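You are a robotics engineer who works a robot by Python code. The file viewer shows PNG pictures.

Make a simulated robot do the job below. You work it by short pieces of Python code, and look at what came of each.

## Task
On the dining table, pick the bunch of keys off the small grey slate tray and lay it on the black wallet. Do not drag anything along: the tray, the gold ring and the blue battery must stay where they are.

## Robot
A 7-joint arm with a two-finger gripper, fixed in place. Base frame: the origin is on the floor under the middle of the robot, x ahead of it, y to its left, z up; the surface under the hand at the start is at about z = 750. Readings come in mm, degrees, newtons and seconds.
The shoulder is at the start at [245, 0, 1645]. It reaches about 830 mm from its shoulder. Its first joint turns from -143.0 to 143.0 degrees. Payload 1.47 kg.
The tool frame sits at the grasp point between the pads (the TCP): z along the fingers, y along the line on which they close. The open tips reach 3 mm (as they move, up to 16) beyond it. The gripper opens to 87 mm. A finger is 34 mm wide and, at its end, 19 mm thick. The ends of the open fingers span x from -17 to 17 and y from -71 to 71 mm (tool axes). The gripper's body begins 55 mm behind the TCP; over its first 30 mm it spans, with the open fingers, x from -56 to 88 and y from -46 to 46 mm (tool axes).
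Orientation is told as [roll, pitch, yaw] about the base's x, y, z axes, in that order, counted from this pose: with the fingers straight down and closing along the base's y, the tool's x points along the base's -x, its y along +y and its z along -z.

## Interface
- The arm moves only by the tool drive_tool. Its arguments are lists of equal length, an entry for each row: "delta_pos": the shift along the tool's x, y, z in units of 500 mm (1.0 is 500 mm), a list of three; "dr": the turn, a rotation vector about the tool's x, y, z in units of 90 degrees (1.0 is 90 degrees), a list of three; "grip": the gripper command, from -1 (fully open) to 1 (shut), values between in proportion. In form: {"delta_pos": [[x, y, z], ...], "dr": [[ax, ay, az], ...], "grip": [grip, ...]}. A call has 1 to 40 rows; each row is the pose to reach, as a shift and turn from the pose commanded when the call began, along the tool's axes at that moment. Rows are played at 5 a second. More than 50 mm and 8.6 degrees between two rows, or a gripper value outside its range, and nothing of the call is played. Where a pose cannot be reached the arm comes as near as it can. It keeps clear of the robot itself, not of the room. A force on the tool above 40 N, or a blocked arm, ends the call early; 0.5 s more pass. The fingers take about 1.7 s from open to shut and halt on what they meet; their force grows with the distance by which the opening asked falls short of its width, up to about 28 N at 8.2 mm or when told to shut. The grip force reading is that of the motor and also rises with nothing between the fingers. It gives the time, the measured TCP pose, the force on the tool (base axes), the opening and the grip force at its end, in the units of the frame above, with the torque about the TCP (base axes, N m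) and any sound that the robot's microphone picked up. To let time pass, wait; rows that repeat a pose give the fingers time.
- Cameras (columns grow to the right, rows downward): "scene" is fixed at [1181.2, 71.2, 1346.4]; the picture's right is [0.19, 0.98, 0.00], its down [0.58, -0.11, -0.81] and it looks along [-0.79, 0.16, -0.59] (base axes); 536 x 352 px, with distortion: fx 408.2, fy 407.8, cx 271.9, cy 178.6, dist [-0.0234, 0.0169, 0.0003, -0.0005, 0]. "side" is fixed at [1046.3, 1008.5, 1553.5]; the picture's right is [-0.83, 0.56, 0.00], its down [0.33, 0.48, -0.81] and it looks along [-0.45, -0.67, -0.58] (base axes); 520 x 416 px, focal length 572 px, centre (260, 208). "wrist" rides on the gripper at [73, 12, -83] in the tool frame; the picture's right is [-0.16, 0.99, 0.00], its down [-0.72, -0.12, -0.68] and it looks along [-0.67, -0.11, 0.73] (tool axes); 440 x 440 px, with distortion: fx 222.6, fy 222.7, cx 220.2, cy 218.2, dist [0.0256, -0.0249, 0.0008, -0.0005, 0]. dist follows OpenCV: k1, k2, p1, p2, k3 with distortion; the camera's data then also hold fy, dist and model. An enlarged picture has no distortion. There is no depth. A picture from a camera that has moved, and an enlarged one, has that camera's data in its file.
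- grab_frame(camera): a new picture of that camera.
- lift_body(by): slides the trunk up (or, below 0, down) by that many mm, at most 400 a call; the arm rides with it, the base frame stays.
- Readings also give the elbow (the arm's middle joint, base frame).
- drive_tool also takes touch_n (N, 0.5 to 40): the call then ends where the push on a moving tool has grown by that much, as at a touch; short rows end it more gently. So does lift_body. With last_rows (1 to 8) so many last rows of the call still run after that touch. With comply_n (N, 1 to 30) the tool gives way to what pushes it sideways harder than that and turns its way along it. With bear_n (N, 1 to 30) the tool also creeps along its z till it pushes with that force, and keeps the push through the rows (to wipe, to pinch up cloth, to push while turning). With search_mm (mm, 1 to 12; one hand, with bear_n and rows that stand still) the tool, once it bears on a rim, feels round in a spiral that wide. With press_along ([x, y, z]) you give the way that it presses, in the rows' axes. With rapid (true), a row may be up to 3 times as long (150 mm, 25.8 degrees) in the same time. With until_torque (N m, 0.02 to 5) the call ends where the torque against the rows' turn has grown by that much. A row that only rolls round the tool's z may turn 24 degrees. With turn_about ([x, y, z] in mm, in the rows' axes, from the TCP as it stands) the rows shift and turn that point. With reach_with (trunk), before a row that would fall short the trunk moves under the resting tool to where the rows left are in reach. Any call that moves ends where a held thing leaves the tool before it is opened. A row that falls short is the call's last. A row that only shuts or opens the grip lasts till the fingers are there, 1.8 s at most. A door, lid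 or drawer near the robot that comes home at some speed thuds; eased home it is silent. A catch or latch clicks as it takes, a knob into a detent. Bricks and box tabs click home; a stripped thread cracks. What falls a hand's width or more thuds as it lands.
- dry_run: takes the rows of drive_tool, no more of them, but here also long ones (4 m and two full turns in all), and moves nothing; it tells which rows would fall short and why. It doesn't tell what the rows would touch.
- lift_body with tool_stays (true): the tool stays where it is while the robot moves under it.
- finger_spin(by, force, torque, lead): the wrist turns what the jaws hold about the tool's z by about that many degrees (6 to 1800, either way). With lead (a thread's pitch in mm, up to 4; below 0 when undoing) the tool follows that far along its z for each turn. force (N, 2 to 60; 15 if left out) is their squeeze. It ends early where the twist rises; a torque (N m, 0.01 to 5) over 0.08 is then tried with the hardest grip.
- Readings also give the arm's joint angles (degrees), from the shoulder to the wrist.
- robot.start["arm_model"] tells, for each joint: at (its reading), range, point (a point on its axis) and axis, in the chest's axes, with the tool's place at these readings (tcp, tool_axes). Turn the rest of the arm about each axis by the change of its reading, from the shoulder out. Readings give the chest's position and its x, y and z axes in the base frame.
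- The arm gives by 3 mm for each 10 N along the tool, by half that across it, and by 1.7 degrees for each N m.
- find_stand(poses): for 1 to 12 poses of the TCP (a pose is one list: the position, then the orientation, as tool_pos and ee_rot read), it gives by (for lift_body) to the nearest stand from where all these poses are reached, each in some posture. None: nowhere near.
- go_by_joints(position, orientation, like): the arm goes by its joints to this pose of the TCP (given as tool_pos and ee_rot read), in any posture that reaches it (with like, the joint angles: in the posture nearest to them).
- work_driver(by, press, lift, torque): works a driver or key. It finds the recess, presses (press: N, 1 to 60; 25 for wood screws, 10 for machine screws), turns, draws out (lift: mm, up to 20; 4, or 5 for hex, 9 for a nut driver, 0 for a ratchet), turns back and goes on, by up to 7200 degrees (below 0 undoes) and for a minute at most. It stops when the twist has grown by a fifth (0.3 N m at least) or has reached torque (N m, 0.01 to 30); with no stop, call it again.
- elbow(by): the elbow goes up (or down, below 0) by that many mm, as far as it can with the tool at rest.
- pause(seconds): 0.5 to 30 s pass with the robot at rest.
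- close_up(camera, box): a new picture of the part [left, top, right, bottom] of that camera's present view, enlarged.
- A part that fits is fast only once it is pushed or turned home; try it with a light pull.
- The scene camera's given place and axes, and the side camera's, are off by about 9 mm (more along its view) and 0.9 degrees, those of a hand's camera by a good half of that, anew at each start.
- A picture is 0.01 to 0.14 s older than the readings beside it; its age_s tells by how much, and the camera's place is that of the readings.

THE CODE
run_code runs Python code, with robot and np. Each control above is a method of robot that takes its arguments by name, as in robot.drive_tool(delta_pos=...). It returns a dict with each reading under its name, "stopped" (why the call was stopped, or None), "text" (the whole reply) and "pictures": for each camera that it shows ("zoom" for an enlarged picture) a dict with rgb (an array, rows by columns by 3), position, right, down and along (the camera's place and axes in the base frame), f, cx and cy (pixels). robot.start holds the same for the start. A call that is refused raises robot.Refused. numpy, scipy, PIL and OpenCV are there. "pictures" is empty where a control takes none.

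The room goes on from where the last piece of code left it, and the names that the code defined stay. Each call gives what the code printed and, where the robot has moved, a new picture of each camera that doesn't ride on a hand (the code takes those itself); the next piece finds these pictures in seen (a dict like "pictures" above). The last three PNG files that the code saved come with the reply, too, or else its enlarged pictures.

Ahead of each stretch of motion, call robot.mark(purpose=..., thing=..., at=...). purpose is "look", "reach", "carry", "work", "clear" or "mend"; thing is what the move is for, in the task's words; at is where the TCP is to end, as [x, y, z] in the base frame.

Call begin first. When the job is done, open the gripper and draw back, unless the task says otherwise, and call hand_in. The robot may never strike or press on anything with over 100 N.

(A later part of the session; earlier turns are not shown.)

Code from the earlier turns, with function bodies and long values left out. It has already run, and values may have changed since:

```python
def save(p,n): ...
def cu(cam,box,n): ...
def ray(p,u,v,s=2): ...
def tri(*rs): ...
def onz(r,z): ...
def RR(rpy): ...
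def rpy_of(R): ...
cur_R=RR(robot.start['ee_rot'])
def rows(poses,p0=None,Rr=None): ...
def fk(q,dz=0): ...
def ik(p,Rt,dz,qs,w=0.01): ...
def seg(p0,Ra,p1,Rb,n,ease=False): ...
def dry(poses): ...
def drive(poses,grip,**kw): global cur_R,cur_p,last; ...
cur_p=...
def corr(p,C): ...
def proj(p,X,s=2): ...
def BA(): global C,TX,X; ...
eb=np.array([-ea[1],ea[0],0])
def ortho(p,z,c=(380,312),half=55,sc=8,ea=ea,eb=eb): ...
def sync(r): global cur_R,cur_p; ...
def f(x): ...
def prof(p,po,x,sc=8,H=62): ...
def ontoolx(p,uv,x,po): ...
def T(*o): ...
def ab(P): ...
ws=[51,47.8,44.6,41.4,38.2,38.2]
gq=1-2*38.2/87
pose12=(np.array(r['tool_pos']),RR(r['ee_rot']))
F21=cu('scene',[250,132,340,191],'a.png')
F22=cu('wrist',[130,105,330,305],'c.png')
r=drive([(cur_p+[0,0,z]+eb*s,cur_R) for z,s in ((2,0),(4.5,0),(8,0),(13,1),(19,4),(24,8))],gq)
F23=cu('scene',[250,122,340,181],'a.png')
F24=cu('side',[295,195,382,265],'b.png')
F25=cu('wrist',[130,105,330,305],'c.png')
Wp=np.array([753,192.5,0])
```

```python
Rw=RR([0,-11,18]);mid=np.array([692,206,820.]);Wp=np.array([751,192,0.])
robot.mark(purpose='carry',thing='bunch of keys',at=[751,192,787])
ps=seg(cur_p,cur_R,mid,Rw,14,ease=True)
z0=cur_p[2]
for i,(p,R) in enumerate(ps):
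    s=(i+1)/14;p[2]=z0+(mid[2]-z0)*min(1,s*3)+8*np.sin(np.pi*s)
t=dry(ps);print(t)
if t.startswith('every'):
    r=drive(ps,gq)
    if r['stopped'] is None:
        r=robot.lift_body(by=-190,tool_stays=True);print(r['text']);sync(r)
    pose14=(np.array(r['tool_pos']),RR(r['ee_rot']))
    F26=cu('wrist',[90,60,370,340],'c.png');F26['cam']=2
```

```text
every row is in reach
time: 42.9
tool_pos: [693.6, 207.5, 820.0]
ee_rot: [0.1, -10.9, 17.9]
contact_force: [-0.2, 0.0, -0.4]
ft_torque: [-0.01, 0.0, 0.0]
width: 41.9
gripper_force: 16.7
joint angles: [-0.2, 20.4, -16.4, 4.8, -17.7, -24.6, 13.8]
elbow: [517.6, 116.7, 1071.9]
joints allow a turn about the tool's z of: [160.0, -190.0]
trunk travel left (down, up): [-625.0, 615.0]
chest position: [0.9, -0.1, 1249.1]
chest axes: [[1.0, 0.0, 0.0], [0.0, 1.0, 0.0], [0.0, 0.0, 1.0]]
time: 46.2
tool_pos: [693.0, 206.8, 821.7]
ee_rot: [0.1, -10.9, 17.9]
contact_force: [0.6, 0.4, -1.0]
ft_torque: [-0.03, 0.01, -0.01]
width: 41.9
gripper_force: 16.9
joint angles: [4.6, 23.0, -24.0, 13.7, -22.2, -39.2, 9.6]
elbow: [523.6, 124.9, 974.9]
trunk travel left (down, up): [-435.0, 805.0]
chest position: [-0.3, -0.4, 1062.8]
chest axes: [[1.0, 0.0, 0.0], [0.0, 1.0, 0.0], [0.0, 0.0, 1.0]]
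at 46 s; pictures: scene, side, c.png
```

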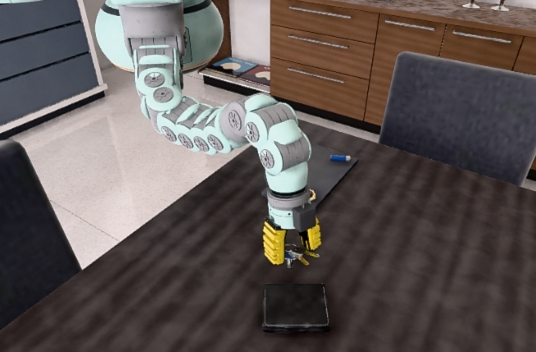

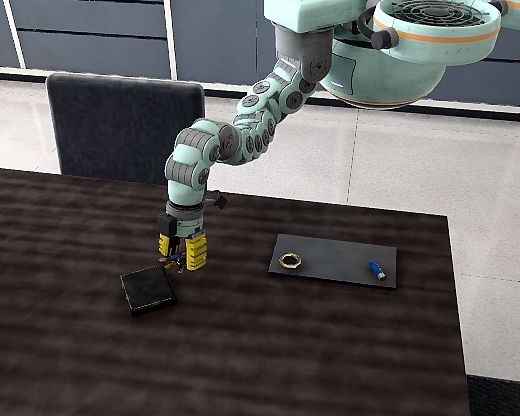

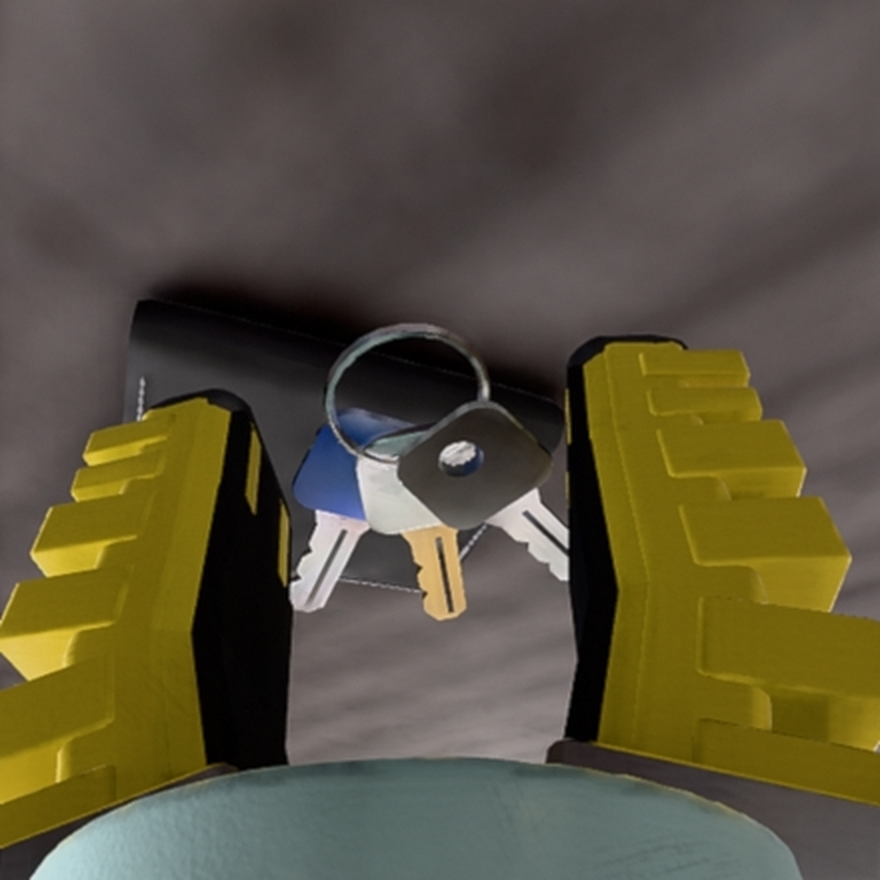

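```python
chk=onz(ray(corr(F26,C),142,377),770.2);print(chk,X['w1'])
ps=seg(cur_p,cur_R,Wp+[0,0,797],Rw,6,ease=True)
for i,(p,R) in enumerate(ps): p[2]=cur_p[2]+(797-cur_p[2])*((i+1)/6)**2
ps2=[(Wp+[0,0,z],Rw) for z in (794,791.5,790,789,788,787,786,785,784,783,782,781)]
t=dry(ps+ps2);print(t)
if t.startswith('every') and np.linalg.norm(chk-X['w1'])<8:
    r=drive(ps,gq)
    if r['stopped'] is None: r=drive(ps2,gq,touch_n=2.2)
    F27=cu('scene',[235,255,360,337],'a.png');F27['cam']=0
    F28=cu('side',[100,240,200,320],'b.png');F28['cam']=1
    F29=cu('wrist',[70,40,390,360],'c.png');F29['cam']=2
```

```text
[726.2 150.7 770.2] [725.4 152.9 770.2]
every row is in reach
time: 47.9
tool_pos: [751.4, 191.6, 796.5]
ee_rot: [-0.3, -11.1, 17.9]
contact_force: [0.3, -0.4, -1.2]
ft_torque: [0.03, 0.02, -0.03]
width: 41.9
gripper_force: 17.3
joint angles: [-3.0, 31.1, -12.3, 1.0, -0.8, -28.7, 9.9]
elbow: [569.9, 104.4, 1016.4]
joints allow a turn about the tool's z of: [170.0, -180.0]
trunk travel left (down, up): [-435.0, 805.0]
chest position: [-0.6, -0.5, 1059.5]
chest axes: [[1.0, 0.0001, -0.0001], [-0.0001, 1.0, 0.0], [0.0001, 0.0, 1.0]]
time: 50.1
tool_pos: [751.5, 192.4, 786.3]
ee_rot: [-0.3, -11.1, 17.9]
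contact_force: [-0.6, 0.1, -0.2]
ft_torque: [0.02, 0.04, 0.01]
width: 41.9
gripper_force: 17.4
joint angles: [-3.3, 30.8, -12.2, 0.7, -1.2, -28.1, 9.8]
elbow: [566.0, 106.8, 1012.7]
joints allow a turn about the tool's z of: [170.0, -180.0]
trunk travel left (down, up): [-434.0, 806.0]
chest position: [-0.5, -0.5, 1059.5]
chest axes: [[1.0, 0.0, 0.0], [0.0, 1.0, 0.0], [0.0, 0.0, 1.0]]
stopped in row 8: the force on the tool changed by as much as was asked; the commanded pose now lies on the row's line, as far along as the tool got
at 50 s; pictures: scene, side, a.png, b.png, c.png
```

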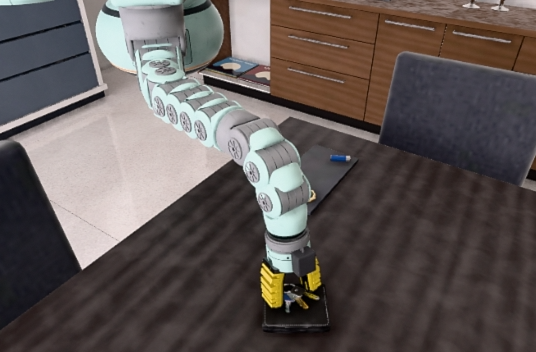

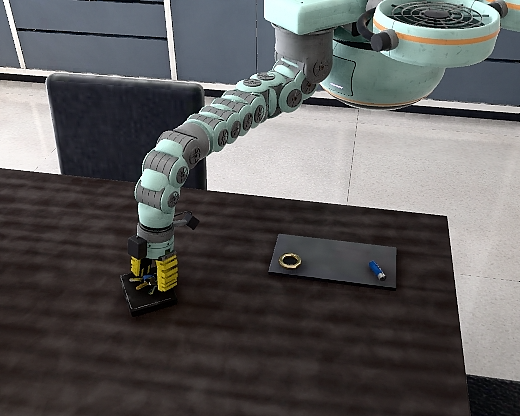

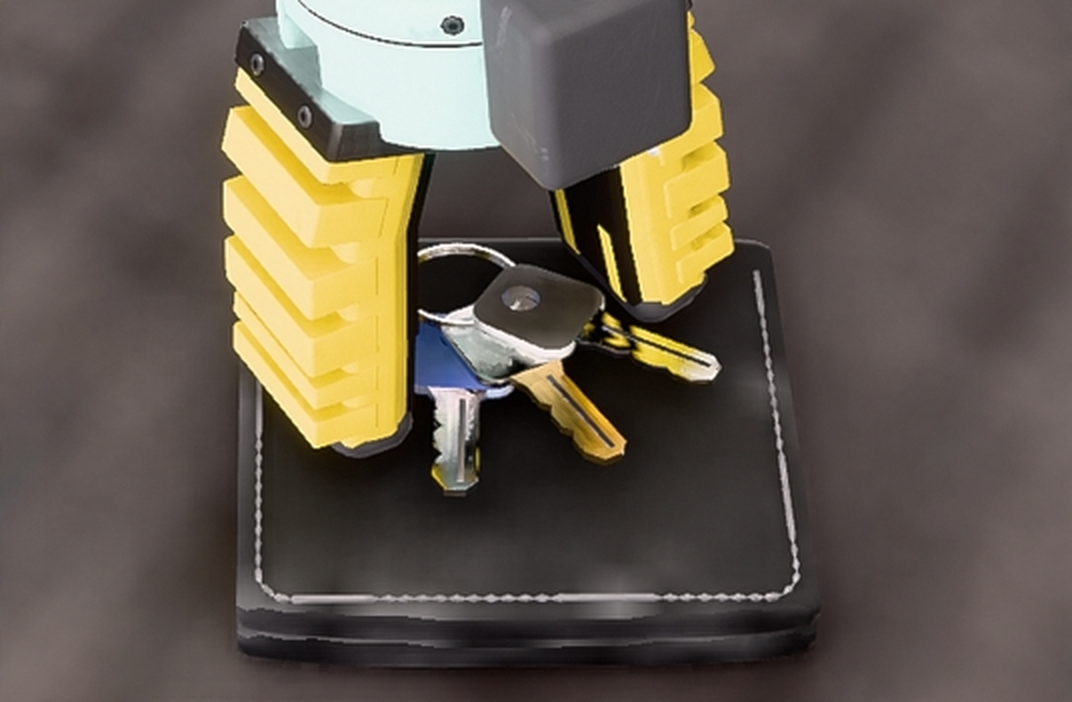

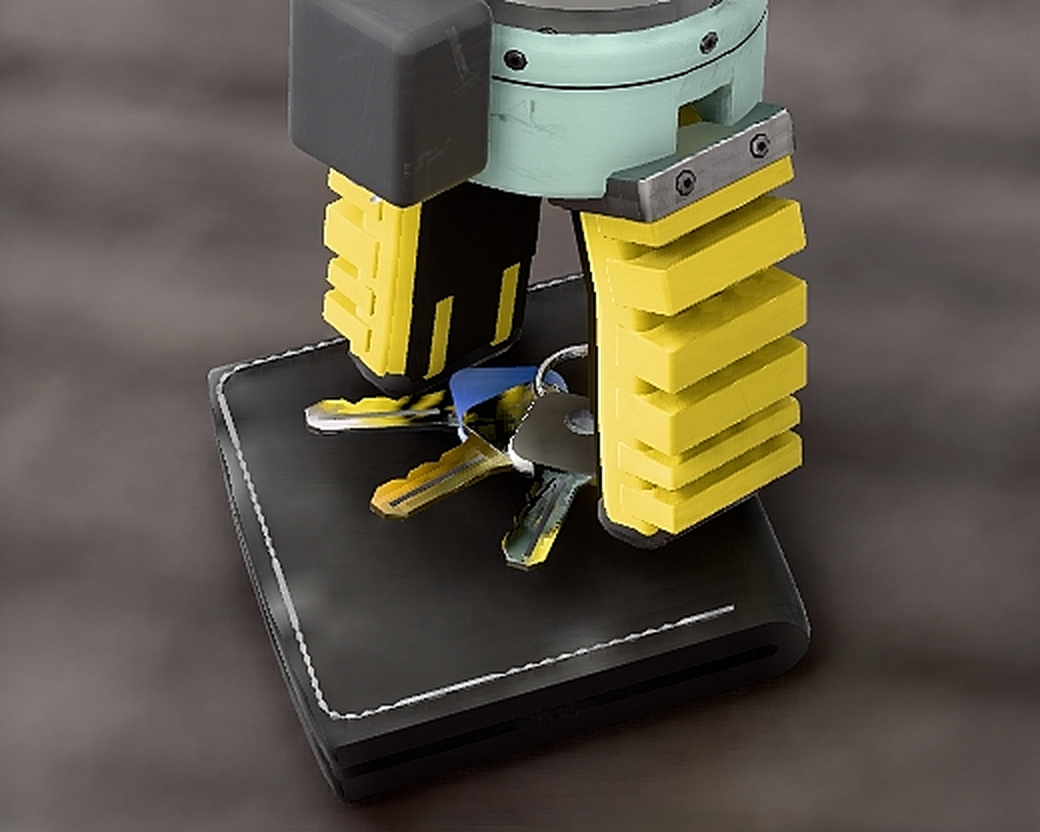

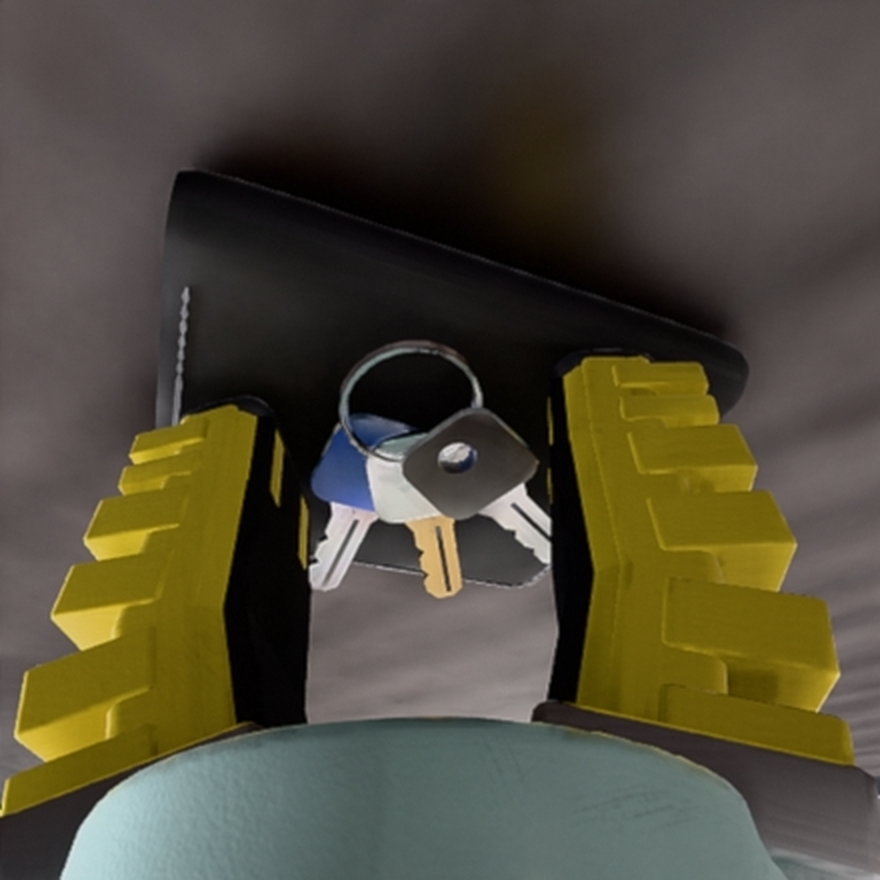

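```python
end=np.array([722,183,865.]);Re=RR([0,-24,18])
ps=[(cur_p,cur_R)]*6+[(cur_p+[-.5,0,5],cur_R)]+seg(cur_p+[-.5,0,5],cur_R,end,Re,6,ease=True)
ws=[41.5,44.7,47.9,51.1,55,59,63,70,78,87,87,87,87]
t=dry(ps);print(t)
if t.startswith('every'):
    robot.mark(purpose='clear',thing='bunch of keys',at=end.tolist())
    r=drive(ps,[1-2*w/87 for w in ws])
    E1=cu('scene',[245,272,350,342],'a.png')
    E2=cu('side',[105,254,195,326],'b.png')
    E3=cu('side',[260,205,405,321],'c.png')
```

```text
every row is in reach
time: 53.6
tool_pos: [720.5, 183.1, 865.5]
ee_rot: [0.4, -23.9, 18.2]
contact_force: [0.8, -0.7, -0.4]
ft_torque: [0.01, -0.01, 0.01]
width: 86.9
gripper_force: 0.0
joint angles: [24.0, 22.7, -35.9, 13.1, -31.6, -36.0, 6.8]
elbow: [509.1, 89.2, 987.9]
joints allow a turn about the tool's z of: [170.0, -180.0]
trunk travel left (down, up): [-434.0, 806.0]
chest position: [-0.5, -0.1, 1060.5]
chest axes: [[1.0, 0.0, 0.0], [0.0, 1.0, 0.0], [0.0, 0.0, 1.0]]
at 54 s; pictures: scene, side, a.png, b.png, c.png
```

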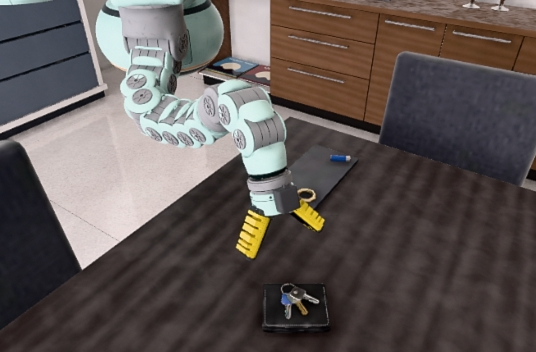

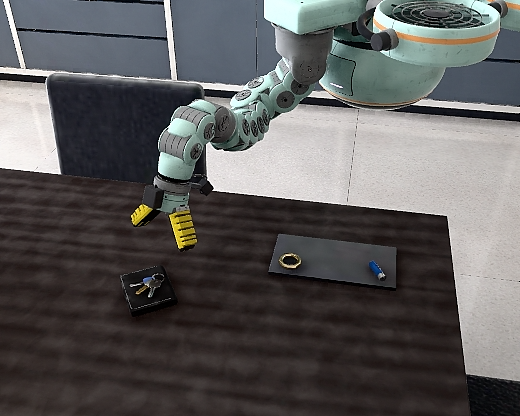

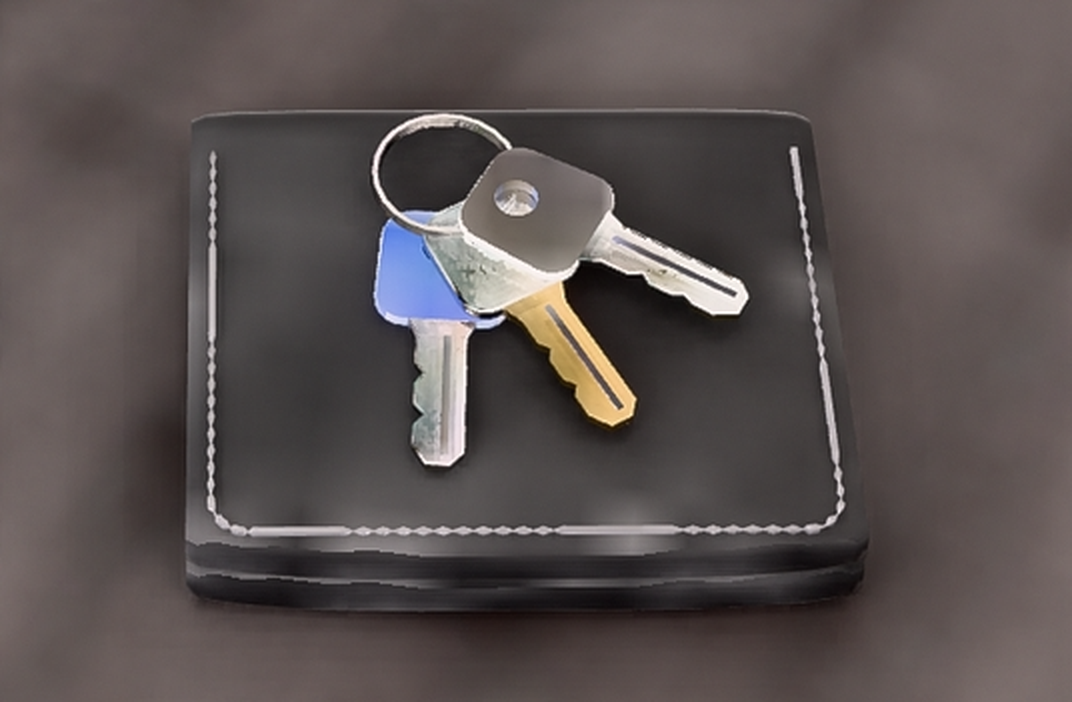

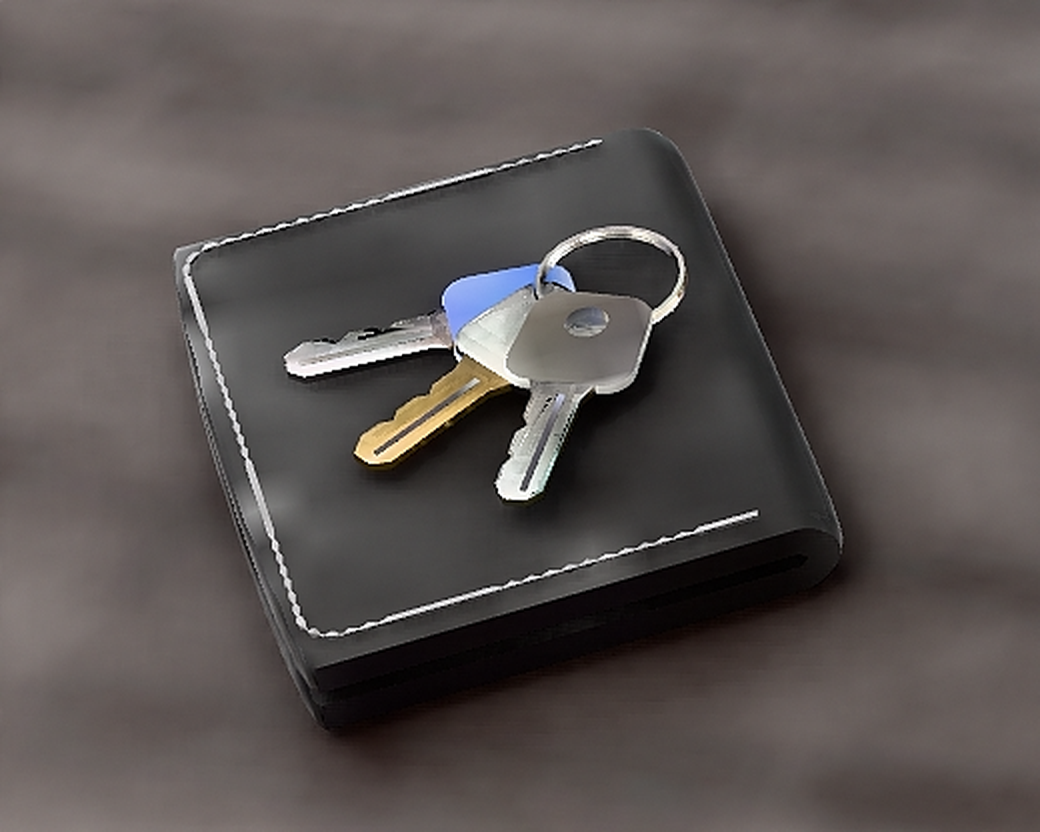

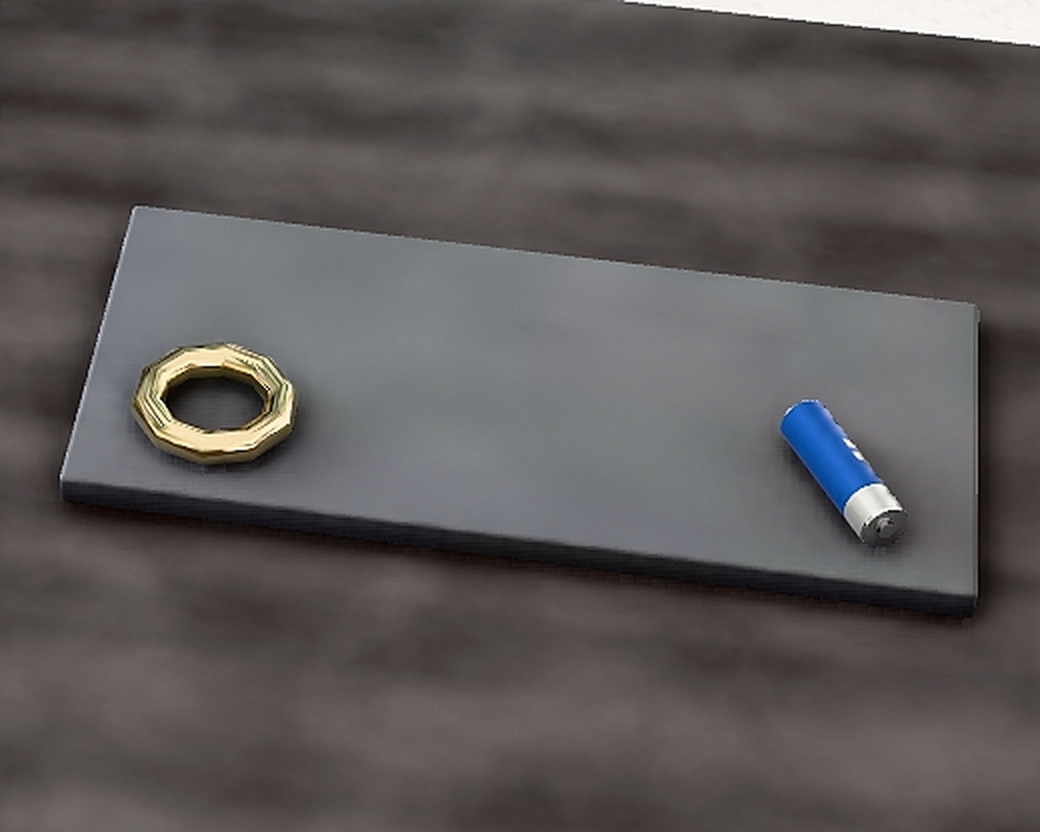

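Request:
hand_in()

```text
Handed in.
```

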